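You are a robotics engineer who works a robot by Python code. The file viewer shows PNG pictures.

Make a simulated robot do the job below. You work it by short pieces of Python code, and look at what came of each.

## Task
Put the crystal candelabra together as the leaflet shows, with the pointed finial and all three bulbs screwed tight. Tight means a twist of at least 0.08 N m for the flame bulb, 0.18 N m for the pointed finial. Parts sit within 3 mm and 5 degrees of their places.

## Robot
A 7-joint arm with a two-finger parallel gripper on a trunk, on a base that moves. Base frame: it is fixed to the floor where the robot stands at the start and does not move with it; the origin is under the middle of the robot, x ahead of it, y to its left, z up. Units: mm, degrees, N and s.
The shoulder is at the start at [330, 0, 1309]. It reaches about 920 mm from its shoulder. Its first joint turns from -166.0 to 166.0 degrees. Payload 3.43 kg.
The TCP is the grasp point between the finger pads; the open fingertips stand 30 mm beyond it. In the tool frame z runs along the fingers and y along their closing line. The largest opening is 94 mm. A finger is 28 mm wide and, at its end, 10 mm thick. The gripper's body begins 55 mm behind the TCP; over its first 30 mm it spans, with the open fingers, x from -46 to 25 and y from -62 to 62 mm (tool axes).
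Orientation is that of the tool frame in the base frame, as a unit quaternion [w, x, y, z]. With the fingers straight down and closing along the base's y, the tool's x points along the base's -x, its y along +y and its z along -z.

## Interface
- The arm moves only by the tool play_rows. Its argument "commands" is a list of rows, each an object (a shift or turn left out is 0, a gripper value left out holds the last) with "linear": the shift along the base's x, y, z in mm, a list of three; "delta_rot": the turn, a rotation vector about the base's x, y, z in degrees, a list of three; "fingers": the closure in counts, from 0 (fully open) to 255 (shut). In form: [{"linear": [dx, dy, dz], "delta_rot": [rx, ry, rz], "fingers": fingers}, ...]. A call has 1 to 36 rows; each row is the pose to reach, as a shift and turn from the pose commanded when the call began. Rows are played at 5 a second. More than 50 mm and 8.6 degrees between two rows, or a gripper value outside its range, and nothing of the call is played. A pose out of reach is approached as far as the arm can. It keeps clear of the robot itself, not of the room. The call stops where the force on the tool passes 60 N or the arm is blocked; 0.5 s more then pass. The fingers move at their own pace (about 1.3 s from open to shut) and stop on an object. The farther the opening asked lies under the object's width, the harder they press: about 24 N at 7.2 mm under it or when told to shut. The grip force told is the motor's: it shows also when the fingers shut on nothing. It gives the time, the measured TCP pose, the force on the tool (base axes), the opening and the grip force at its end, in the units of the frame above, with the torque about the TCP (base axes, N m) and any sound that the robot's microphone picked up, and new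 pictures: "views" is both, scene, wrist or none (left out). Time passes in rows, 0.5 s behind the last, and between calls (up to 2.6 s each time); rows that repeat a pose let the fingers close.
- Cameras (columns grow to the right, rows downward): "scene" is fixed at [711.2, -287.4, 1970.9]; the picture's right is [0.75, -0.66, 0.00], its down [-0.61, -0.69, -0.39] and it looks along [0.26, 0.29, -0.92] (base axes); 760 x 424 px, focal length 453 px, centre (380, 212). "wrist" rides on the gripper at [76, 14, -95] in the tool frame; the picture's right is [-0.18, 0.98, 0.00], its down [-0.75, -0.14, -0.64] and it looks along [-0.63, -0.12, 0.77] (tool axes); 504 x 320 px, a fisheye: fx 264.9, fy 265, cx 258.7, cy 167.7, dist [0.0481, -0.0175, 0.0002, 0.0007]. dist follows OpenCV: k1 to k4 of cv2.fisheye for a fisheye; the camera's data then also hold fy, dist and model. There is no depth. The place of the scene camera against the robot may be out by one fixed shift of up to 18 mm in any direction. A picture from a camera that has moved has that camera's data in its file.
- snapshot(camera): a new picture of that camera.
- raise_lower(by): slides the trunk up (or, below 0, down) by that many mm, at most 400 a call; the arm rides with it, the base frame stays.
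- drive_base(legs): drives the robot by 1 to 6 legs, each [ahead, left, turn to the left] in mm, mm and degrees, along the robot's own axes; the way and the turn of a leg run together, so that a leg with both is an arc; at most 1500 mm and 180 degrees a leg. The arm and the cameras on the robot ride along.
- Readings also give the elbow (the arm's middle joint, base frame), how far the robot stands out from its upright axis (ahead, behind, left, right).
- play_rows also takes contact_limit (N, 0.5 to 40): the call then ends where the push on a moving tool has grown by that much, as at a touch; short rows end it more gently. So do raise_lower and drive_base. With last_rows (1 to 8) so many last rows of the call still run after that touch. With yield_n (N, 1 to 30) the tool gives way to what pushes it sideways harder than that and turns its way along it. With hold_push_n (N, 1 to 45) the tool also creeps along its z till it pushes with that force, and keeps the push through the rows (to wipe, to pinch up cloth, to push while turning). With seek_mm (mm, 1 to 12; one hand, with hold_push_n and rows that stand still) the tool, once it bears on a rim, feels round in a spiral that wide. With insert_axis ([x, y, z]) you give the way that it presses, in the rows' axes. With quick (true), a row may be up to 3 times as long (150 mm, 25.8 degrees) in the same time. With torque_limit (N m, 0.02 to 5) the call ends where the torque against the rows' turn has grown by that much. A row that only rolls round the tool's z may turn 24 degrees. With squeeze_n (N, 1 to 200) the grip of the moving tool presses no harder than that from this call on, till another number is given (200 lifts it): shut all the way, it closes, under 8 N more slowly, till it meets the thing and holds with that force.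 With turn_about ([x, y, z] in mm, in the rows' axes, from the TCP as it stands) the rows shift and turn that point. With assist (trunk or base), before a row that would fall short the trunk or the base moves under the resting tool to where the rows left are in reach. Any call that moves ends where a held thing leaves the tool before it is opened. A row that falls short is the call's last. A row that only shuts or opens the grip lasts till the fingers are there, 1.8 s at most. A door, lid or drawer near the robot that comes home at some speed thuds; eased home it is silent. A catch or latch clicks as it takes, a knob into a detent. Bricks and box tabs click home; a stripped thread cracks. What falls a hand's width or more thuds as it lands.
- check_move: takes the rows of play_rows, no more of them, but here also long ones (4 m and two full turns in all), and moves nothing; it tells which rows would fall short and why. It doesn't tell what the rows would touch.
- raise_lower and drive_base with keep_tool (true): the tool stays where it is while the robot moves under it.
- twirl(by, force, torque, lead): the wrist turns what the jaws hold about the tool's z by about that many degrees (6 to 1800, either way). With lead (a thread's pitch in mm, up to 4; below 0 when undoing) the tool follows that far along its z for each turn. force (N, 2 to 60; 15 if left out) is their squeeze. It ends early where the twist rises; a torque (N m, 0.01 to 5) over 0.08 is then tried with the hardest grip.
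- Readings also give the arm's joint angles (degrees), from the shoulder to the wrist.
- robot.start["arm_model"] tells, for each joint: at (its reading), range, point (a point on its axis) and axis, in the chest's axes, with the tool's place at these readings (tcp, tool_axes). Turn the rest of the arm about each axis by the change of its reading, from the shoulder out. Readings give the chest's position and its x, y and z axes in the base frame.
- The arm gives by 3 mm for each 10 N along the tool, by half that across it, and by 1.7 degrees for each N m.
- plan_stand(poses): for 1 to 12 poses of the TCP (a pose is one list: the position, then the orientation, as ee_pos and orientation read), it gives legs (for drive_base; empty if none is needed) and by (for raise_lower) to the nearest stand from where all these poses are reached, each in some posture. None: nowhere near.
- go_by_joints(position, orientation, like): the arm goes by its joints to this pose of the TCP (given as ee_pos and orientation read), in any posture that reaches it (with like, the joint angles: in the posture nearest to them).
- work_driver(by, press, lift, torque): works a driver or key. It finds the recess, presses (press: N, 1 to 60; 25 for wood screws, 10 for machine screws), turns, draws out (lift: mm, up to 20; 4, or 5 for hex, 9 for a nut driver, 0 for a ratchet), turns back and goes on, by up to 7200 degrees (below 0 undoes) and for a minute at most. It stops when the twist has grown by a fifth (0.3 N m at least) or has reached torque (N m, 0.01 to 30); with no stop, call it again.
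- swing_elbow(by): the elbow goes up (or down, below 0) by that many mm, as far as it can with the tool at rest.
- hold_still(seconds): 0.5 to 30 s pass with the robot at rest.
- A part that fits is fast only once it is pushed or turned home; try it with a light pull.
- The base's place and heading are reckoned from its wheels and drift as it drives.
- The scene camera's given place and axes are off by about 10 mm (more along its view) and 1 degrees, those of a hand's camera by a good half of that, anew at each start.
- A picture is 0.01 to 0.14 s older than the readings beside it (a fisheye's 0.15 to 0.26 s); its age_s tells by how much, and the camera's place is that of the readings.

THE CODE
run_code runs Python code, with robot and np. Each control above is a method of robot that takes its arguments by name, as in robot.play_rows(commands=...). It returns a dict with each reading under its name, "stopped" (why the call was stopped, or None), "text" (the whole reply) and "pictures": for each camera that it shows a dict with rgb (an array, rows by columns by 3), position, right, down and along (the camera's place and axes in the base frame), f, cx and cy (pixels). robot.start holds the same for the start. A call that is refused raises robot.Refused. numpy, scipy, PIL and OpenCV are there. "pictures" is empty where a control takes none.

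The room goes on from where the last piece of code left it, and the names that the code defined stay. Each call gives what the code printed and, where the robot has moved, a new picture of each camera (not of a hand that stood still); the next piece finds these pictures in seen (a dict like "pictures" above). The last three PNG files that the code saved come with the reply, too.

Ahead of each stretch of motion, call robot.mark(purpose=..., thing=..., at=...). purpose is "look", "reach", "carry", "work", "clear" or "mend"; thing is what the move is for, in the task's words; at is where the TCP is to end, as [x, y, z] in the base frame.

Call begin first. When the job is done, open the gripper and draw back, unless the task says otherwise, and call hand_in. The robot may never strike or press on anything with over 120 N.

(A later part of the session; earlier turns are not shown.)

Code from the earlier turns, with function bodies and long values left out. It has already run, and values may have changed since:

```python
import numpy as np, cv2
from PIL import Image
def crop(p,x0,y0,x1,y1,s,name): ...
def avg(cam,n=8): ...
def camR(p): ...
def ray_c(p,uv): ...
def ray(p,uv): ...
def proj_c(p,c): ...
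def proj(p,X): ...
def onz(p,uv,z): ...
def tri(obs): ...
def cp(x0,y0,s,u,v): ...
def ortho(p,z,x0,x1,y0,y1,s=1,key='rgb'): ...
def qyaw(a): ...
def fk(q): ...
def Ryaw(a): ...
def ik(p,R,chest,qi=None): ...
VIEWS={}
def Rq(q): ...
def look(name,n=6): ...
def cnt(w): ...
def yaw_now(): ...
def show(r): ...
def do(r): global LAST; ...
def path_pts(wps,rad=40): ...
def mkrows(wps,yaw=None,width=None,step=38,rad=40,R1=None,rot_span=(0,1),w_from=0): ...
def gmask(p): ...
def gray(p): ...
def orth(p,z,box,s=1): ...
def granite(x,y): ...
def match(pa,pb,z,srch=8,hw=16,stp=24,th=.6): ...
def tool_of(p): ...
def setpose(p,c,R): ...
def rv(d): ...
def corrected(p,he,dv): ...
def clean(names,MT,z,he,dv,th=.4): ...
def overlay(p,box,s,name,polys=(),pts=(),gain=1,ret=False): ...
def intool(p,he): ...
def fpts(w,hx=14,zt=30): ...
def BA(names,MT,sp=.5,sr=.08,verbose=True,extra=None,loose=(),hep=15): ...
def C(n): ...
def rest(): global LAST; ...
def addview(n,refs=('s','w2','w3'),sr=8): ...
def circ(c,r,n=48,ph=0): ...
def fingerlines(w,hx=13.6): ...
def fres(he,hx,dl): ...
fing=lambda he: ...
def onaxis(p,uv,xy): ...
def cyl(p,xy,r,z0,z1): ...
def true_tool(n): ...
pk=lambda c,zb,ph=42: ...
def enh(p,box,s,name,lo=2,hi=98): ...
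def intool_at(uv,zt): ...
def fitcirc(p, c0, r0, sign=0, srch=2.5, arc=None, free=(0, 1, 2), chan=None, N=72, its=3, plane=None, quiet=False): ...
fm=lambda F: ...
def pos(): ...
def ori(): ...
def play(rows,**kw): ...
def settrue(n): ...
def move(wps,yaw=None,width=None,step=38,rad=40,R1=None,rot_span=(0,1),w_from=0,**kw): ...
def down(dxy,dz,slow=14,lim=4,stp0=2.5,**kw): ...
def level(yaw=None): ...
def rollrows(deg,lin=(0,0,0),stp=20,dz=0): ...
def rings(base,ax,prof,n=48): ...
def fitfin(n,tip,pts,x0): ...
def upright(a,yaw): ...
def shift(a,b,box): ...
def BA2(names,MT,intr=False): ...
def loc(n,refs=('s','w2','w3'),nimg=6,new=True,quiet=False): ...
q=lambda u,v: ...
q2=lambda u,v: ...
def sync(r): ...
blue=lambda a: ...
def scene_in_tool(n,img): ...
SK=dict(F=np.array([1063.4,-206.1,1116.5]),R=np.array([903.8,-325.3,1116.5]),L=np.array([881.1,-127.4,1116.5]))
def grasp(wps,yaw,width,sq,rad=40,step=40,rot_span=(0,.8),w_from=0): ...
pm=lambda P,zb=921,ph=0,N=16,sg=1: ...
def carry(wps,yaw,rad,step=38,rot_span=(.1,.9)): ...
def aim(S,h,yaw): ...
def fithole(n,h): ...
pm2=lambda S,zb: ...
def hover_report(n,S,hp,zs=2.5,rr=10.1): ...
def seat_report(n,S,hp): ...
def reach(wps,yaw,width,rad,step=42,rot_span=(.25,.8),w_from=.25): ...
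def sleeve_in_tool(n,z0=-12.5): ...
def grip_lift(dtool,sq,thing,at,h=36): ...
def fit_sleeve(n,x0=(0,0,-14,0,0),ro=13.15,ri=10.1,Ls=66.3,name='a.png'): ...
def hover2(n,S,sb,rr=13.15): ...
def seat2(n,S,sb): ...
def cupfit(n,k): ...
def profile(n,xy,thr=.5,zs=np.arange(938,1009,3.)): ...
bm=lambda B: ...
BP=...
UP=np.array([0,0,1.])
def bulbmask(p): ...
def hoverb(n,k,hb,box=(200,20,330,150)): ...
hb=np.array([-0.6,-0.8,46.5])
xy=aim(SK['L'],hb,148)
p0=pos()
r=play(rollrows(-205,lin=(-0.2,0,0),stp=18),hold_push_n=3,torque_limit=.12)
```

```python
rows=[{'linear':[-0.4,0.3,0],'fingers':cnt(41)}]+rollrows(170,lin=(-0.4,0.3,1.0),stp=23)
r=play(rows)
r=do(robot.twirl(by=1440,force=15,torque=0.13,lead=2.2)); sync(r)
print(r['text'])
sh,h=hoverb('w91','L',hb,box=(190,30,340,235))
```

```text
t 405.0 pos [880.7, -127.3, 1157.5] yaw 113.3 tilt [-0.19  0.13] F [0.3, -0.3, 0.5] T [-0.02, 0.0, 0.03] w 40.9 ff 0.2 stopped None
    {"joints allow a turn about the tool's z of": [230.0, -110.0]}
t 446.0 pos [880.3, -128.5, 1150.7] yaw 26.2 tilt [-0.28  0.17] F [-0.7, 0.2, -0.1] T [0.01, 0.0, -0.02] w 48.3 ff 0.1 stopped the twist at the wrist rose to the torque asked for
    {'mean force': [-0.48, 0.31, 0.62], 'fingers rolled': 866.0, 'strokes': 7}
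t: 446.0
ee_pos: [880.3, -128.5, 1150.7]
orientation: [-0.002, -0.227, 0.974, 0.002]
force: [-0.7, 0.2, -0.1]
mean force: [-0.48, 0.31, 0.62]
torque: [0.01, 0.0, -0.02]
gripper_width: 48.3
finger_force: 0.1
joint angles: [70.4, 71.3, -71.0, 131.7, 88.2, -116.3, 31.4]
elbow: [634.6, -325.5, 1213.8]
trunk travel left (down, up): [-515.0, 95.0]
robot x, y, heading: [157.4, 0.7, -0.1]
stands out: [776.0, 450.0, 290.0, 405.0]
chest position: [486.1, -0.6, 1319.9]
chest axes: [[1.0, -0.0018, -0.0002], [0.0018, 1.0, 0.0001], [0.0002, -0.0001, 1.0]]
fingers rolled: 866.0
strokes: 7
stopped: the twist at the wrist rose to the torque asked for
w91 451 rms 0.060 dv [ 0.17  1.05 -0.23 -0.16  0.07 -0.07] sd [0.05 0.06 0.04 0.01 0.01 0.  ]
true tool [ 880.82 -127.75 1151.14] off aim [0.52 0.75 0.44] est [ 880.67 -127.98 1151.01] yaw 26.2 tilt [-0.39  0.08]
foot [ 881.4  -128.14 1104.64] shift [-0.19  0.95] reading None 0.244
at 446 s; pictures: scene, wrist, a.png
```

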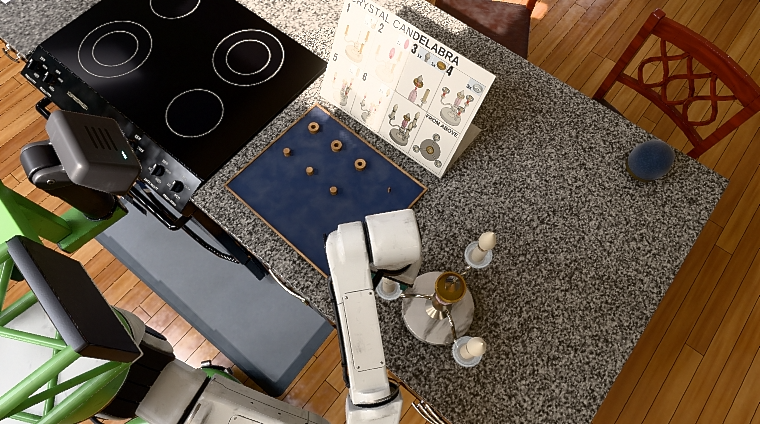

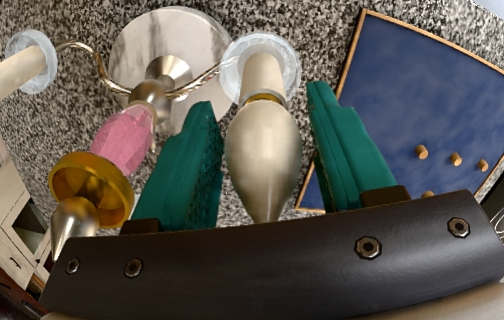

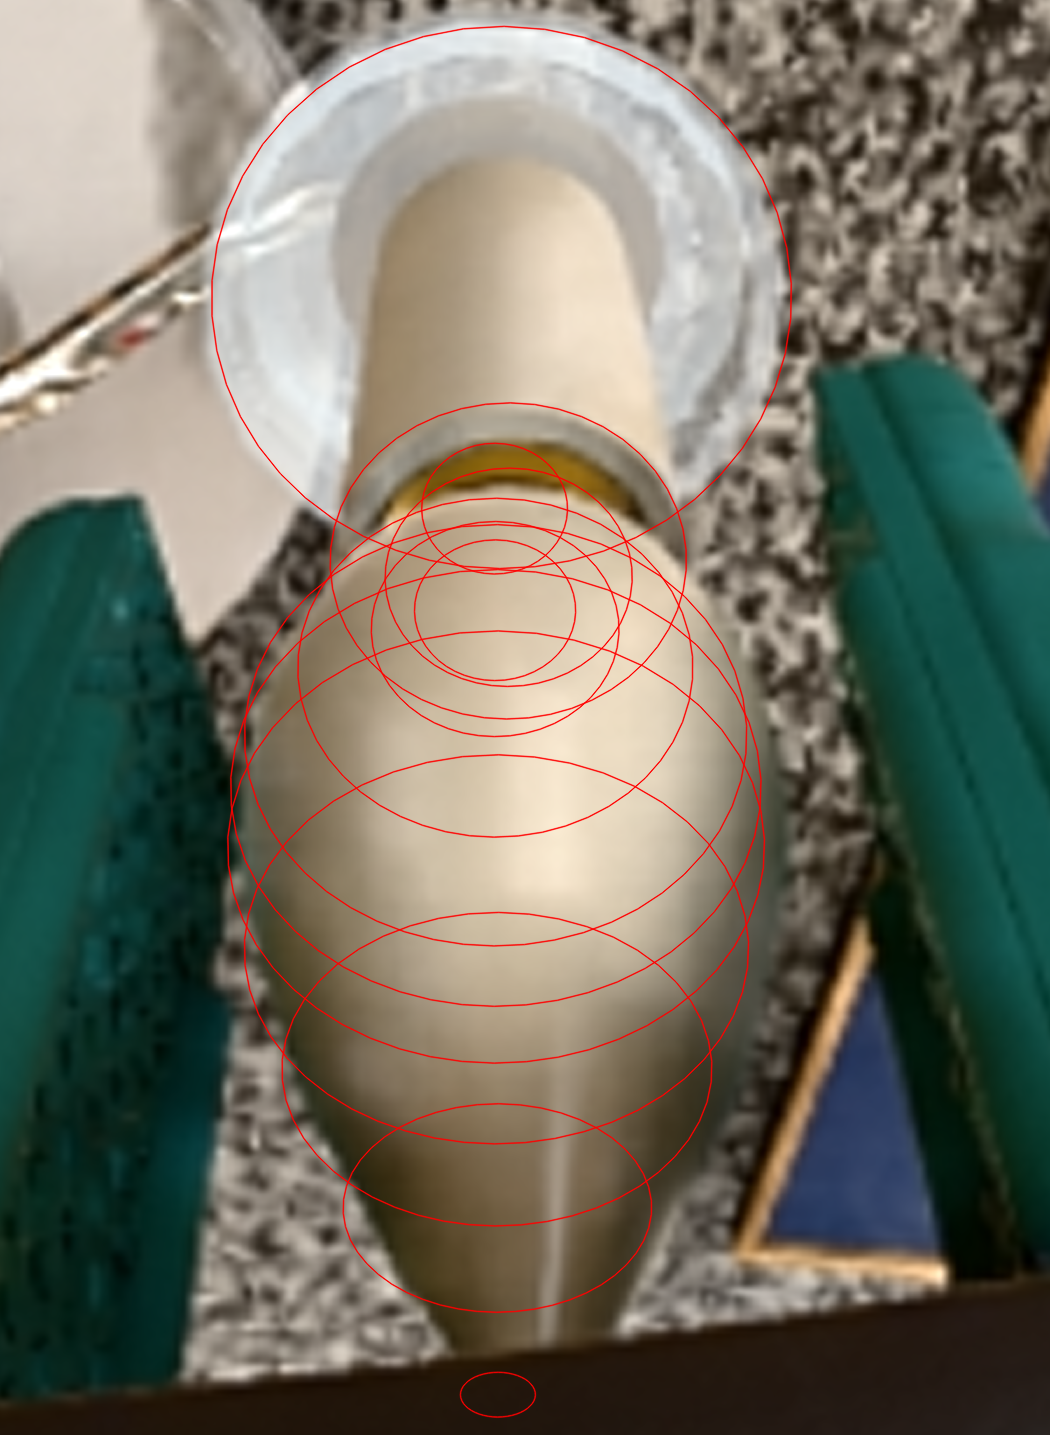

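```python
p0=pos()
rows=mkrows([[p0[0],p0[1],1262],[820,-30,1275]],-35,70,38,[28],None,(.45,1),.45); rows.append(rows[-1])
ck=robot.check_move(commands=rows); print(ck['text'])
if 'short' not in ck['text'] or 'no row' in ck['text'].lower():
    robot.mark(purpose='clear',thing='crystal candelabra',at=[820.,-30.,1275.])
    r=play(rows); print(r['elbow'],r['joint angles'])
    r=do(robot.hold_still(seconds=1))
    c=loc('w92')
    polys=[]
    for k in SK: polys+=[circ([*SK[k][:2],1114.5],13.15),circ([*SK[k][:2],1058.5],29)]+rings(np.array([*SK[k][:2],1105.5]),UP,BP)[1::2]
    polys+=[circ([949.1,-219.7,1141],29.3)]
    overlay(c,(130,30,390,270),4,'a.png',polys); overlay(c,(130,30,390,270),4,'b.png',[])
```

```text
every row is in reach
t 449.9 pos [818.7, -28.6, 1276.4] yaw -34.8 tilt [ 0.08 -0.14] F [0.2, 0.2, 0.4] T [-0.01, 0.02, -0.03] w 70.1 ff 0.0 stopped None
    {"joints allow a turn about the tool's z of": [50.0, -290.0]}
[628.8, -317.8, 1459.9] [70.9, 109.2, -64.7, 139.4, 121.2, -90.8, 107.8]
t 450.9 pos [819.0, -28.8, 1276.0] yaw -34.7 tilt [ 0.08 -0.14] F [0.0, 0.0, -0.2] T [0.03, 0.02, 0.0] w 70.1 ff 0.1 stopped None
    {'mean force': [0.0, 0.06, -0.24]}
w92 443 rms 0.069 dv [ 1.15  0.21 -0.4  -0.06 -0.02  0.02] sd [0.1  0.09 0.12 0.01 0.02 0.01]
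true tool [ 819.29  -29.36 1274.46] off aim [-0.71  0.64 -0.54] est [ 819.65  -29.68 1274.73] yaw -34.9 tilt [ 0.18 -0.17]
at 451 s; pictures: scene, wrist, a.png, b.png
```

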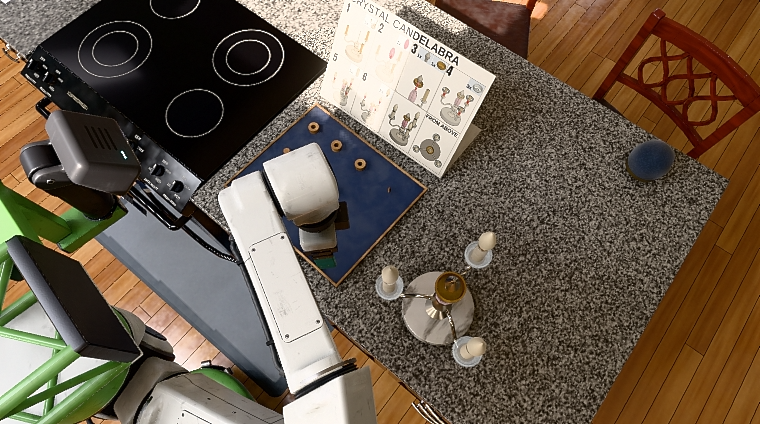

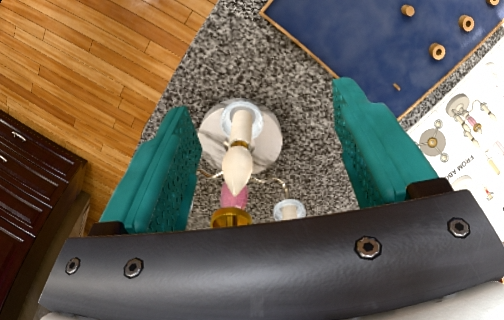

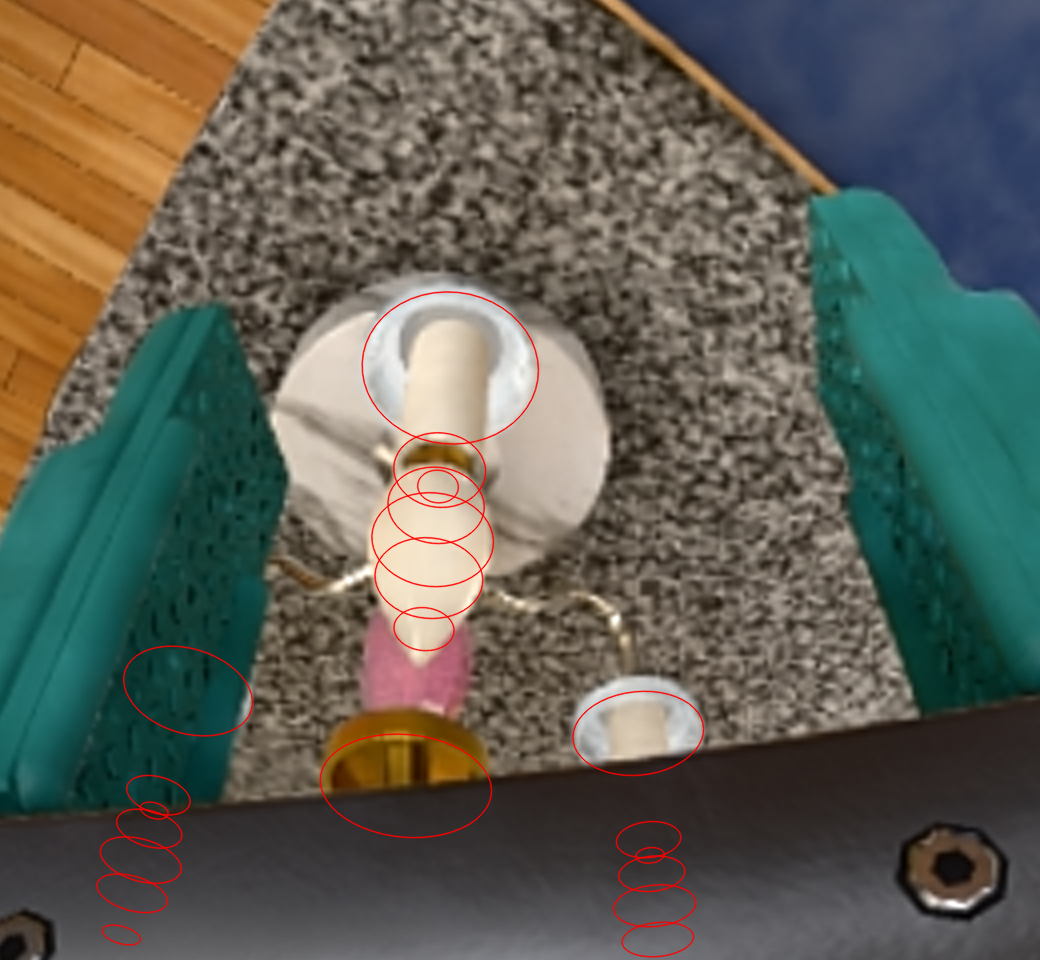

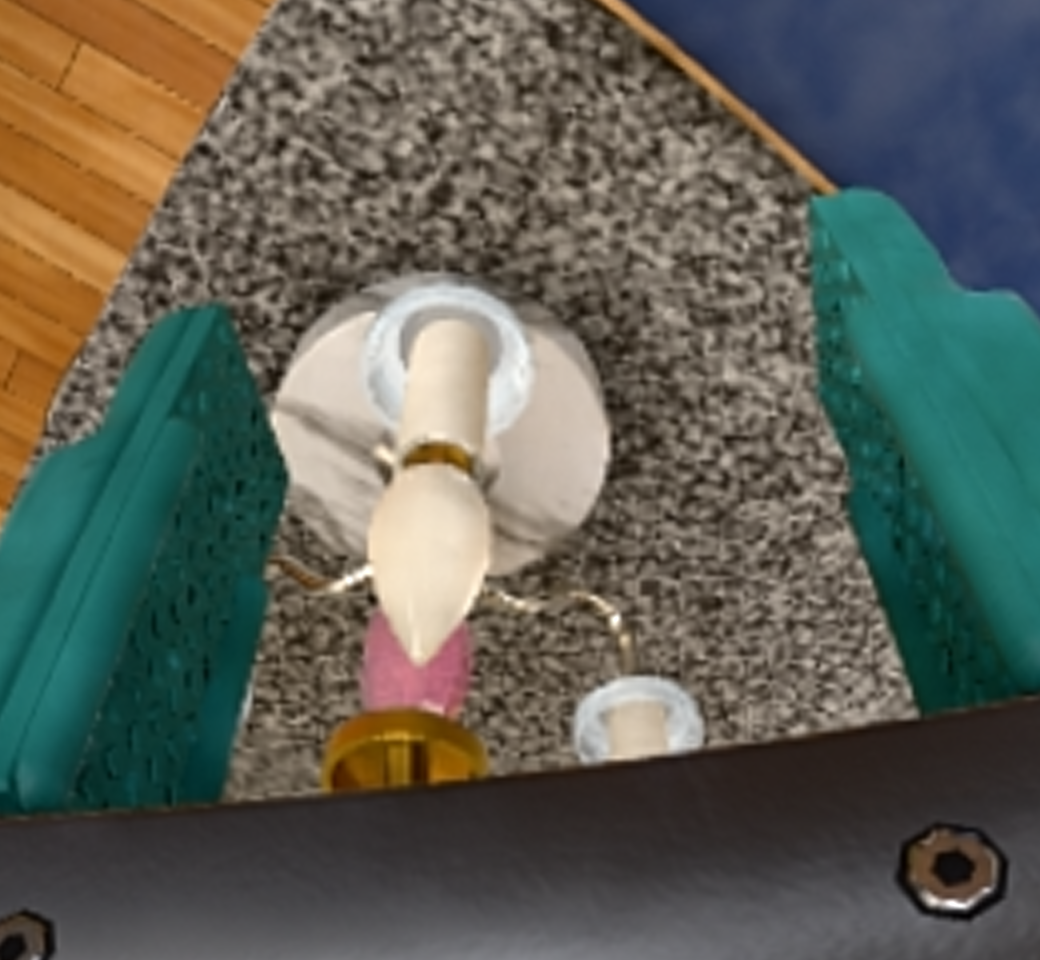

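```python
a=robot.start['pictures']['scene']['rgb']; b=robot.snapshot(camera='scene')['pictures']['scene']['rgb']
Image.fromarray(np.vstack([a,b])).save('a.png')
Image.fromarray(np.hstack([cv2.resize(q[220:380,360:510],None,fx=4,fy=4,interpolation=cv2.INTER_CUBIC) for q in (a,b)])).save('b.png')
Image.fromarray(np.hstack([cv2.resize(VIEWS['w83']['rgb'][110:275,0:130],None,fx=5,fy=5,interpolation=cv2.INTER_CUBIC),cv2.resize(VIEWS['w91']['rgb'][100:265,30:170],None,fx=5,fy=5,interpolation=cv2.INTER_CUBIC)])[::-1,::-1]).save('c.png')
```

```text
at 451 s; pictures: a.png, b.png, c.png
```

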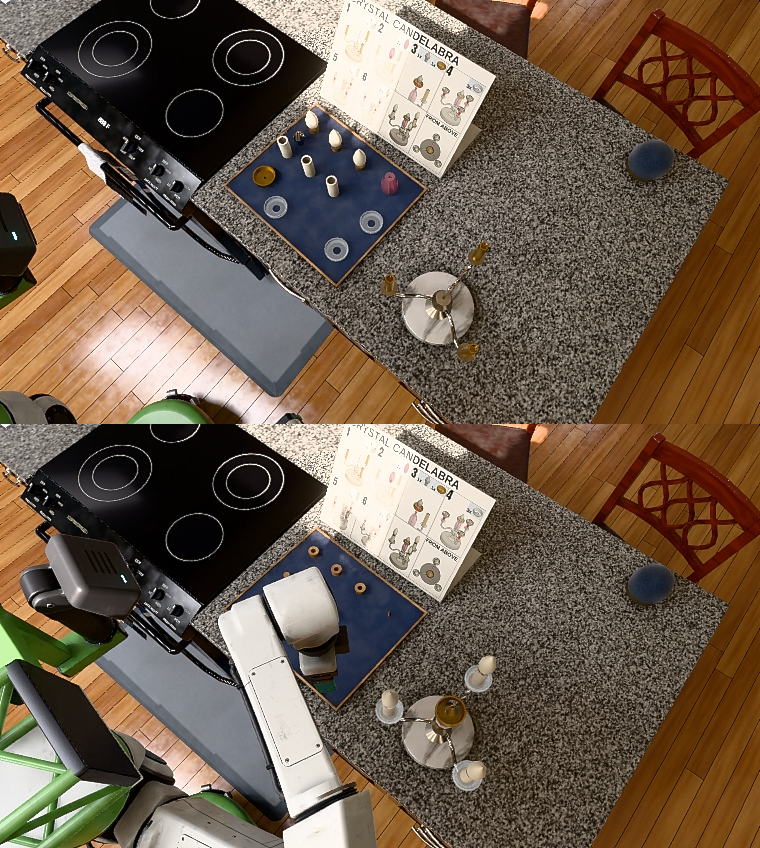

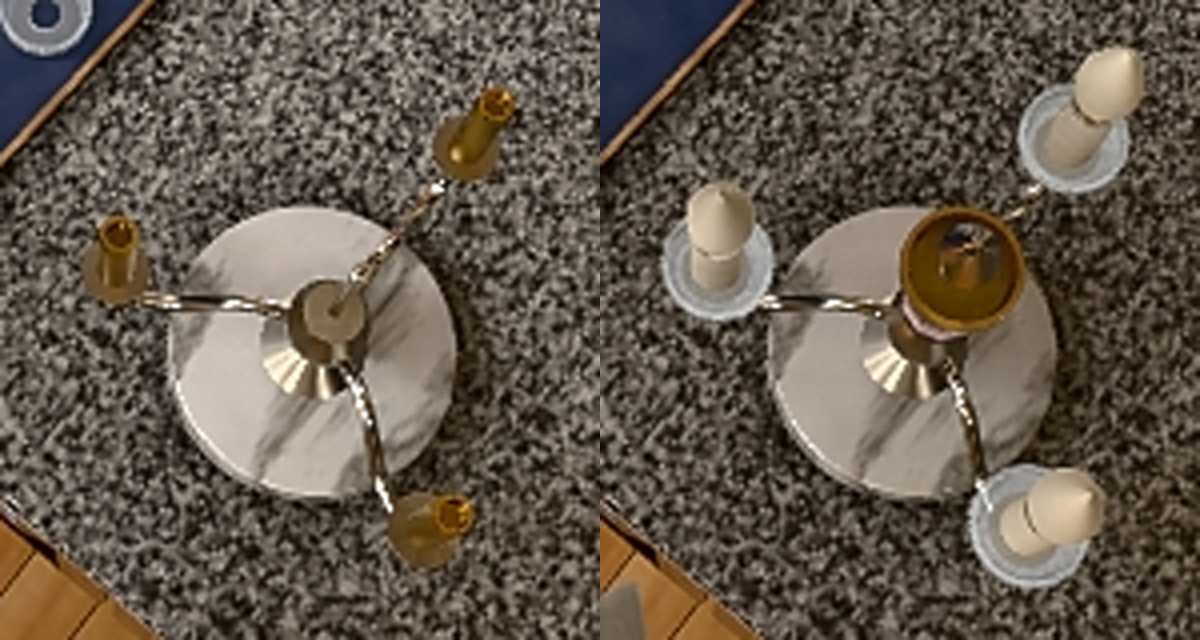

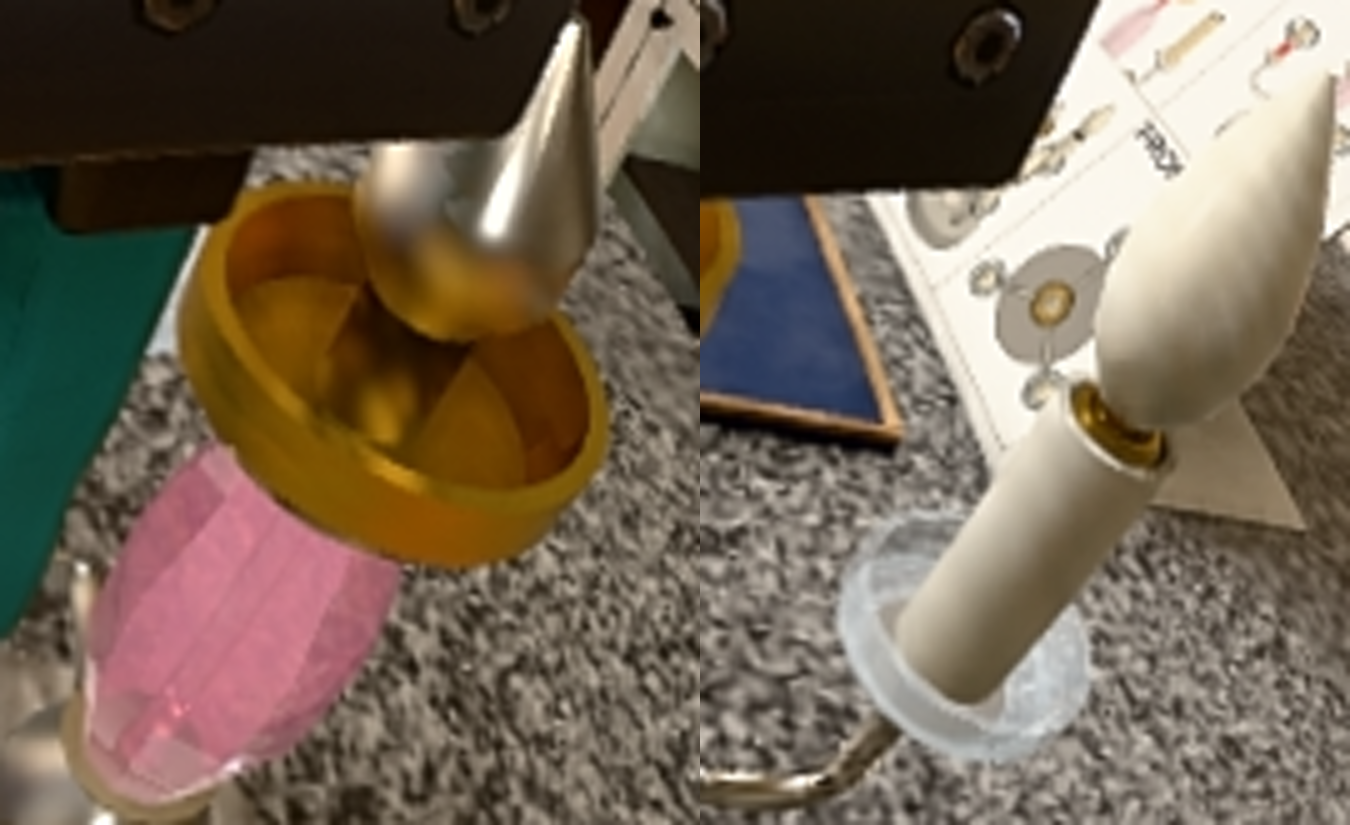

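Request:
hand_in()

```text
Handed in.
```

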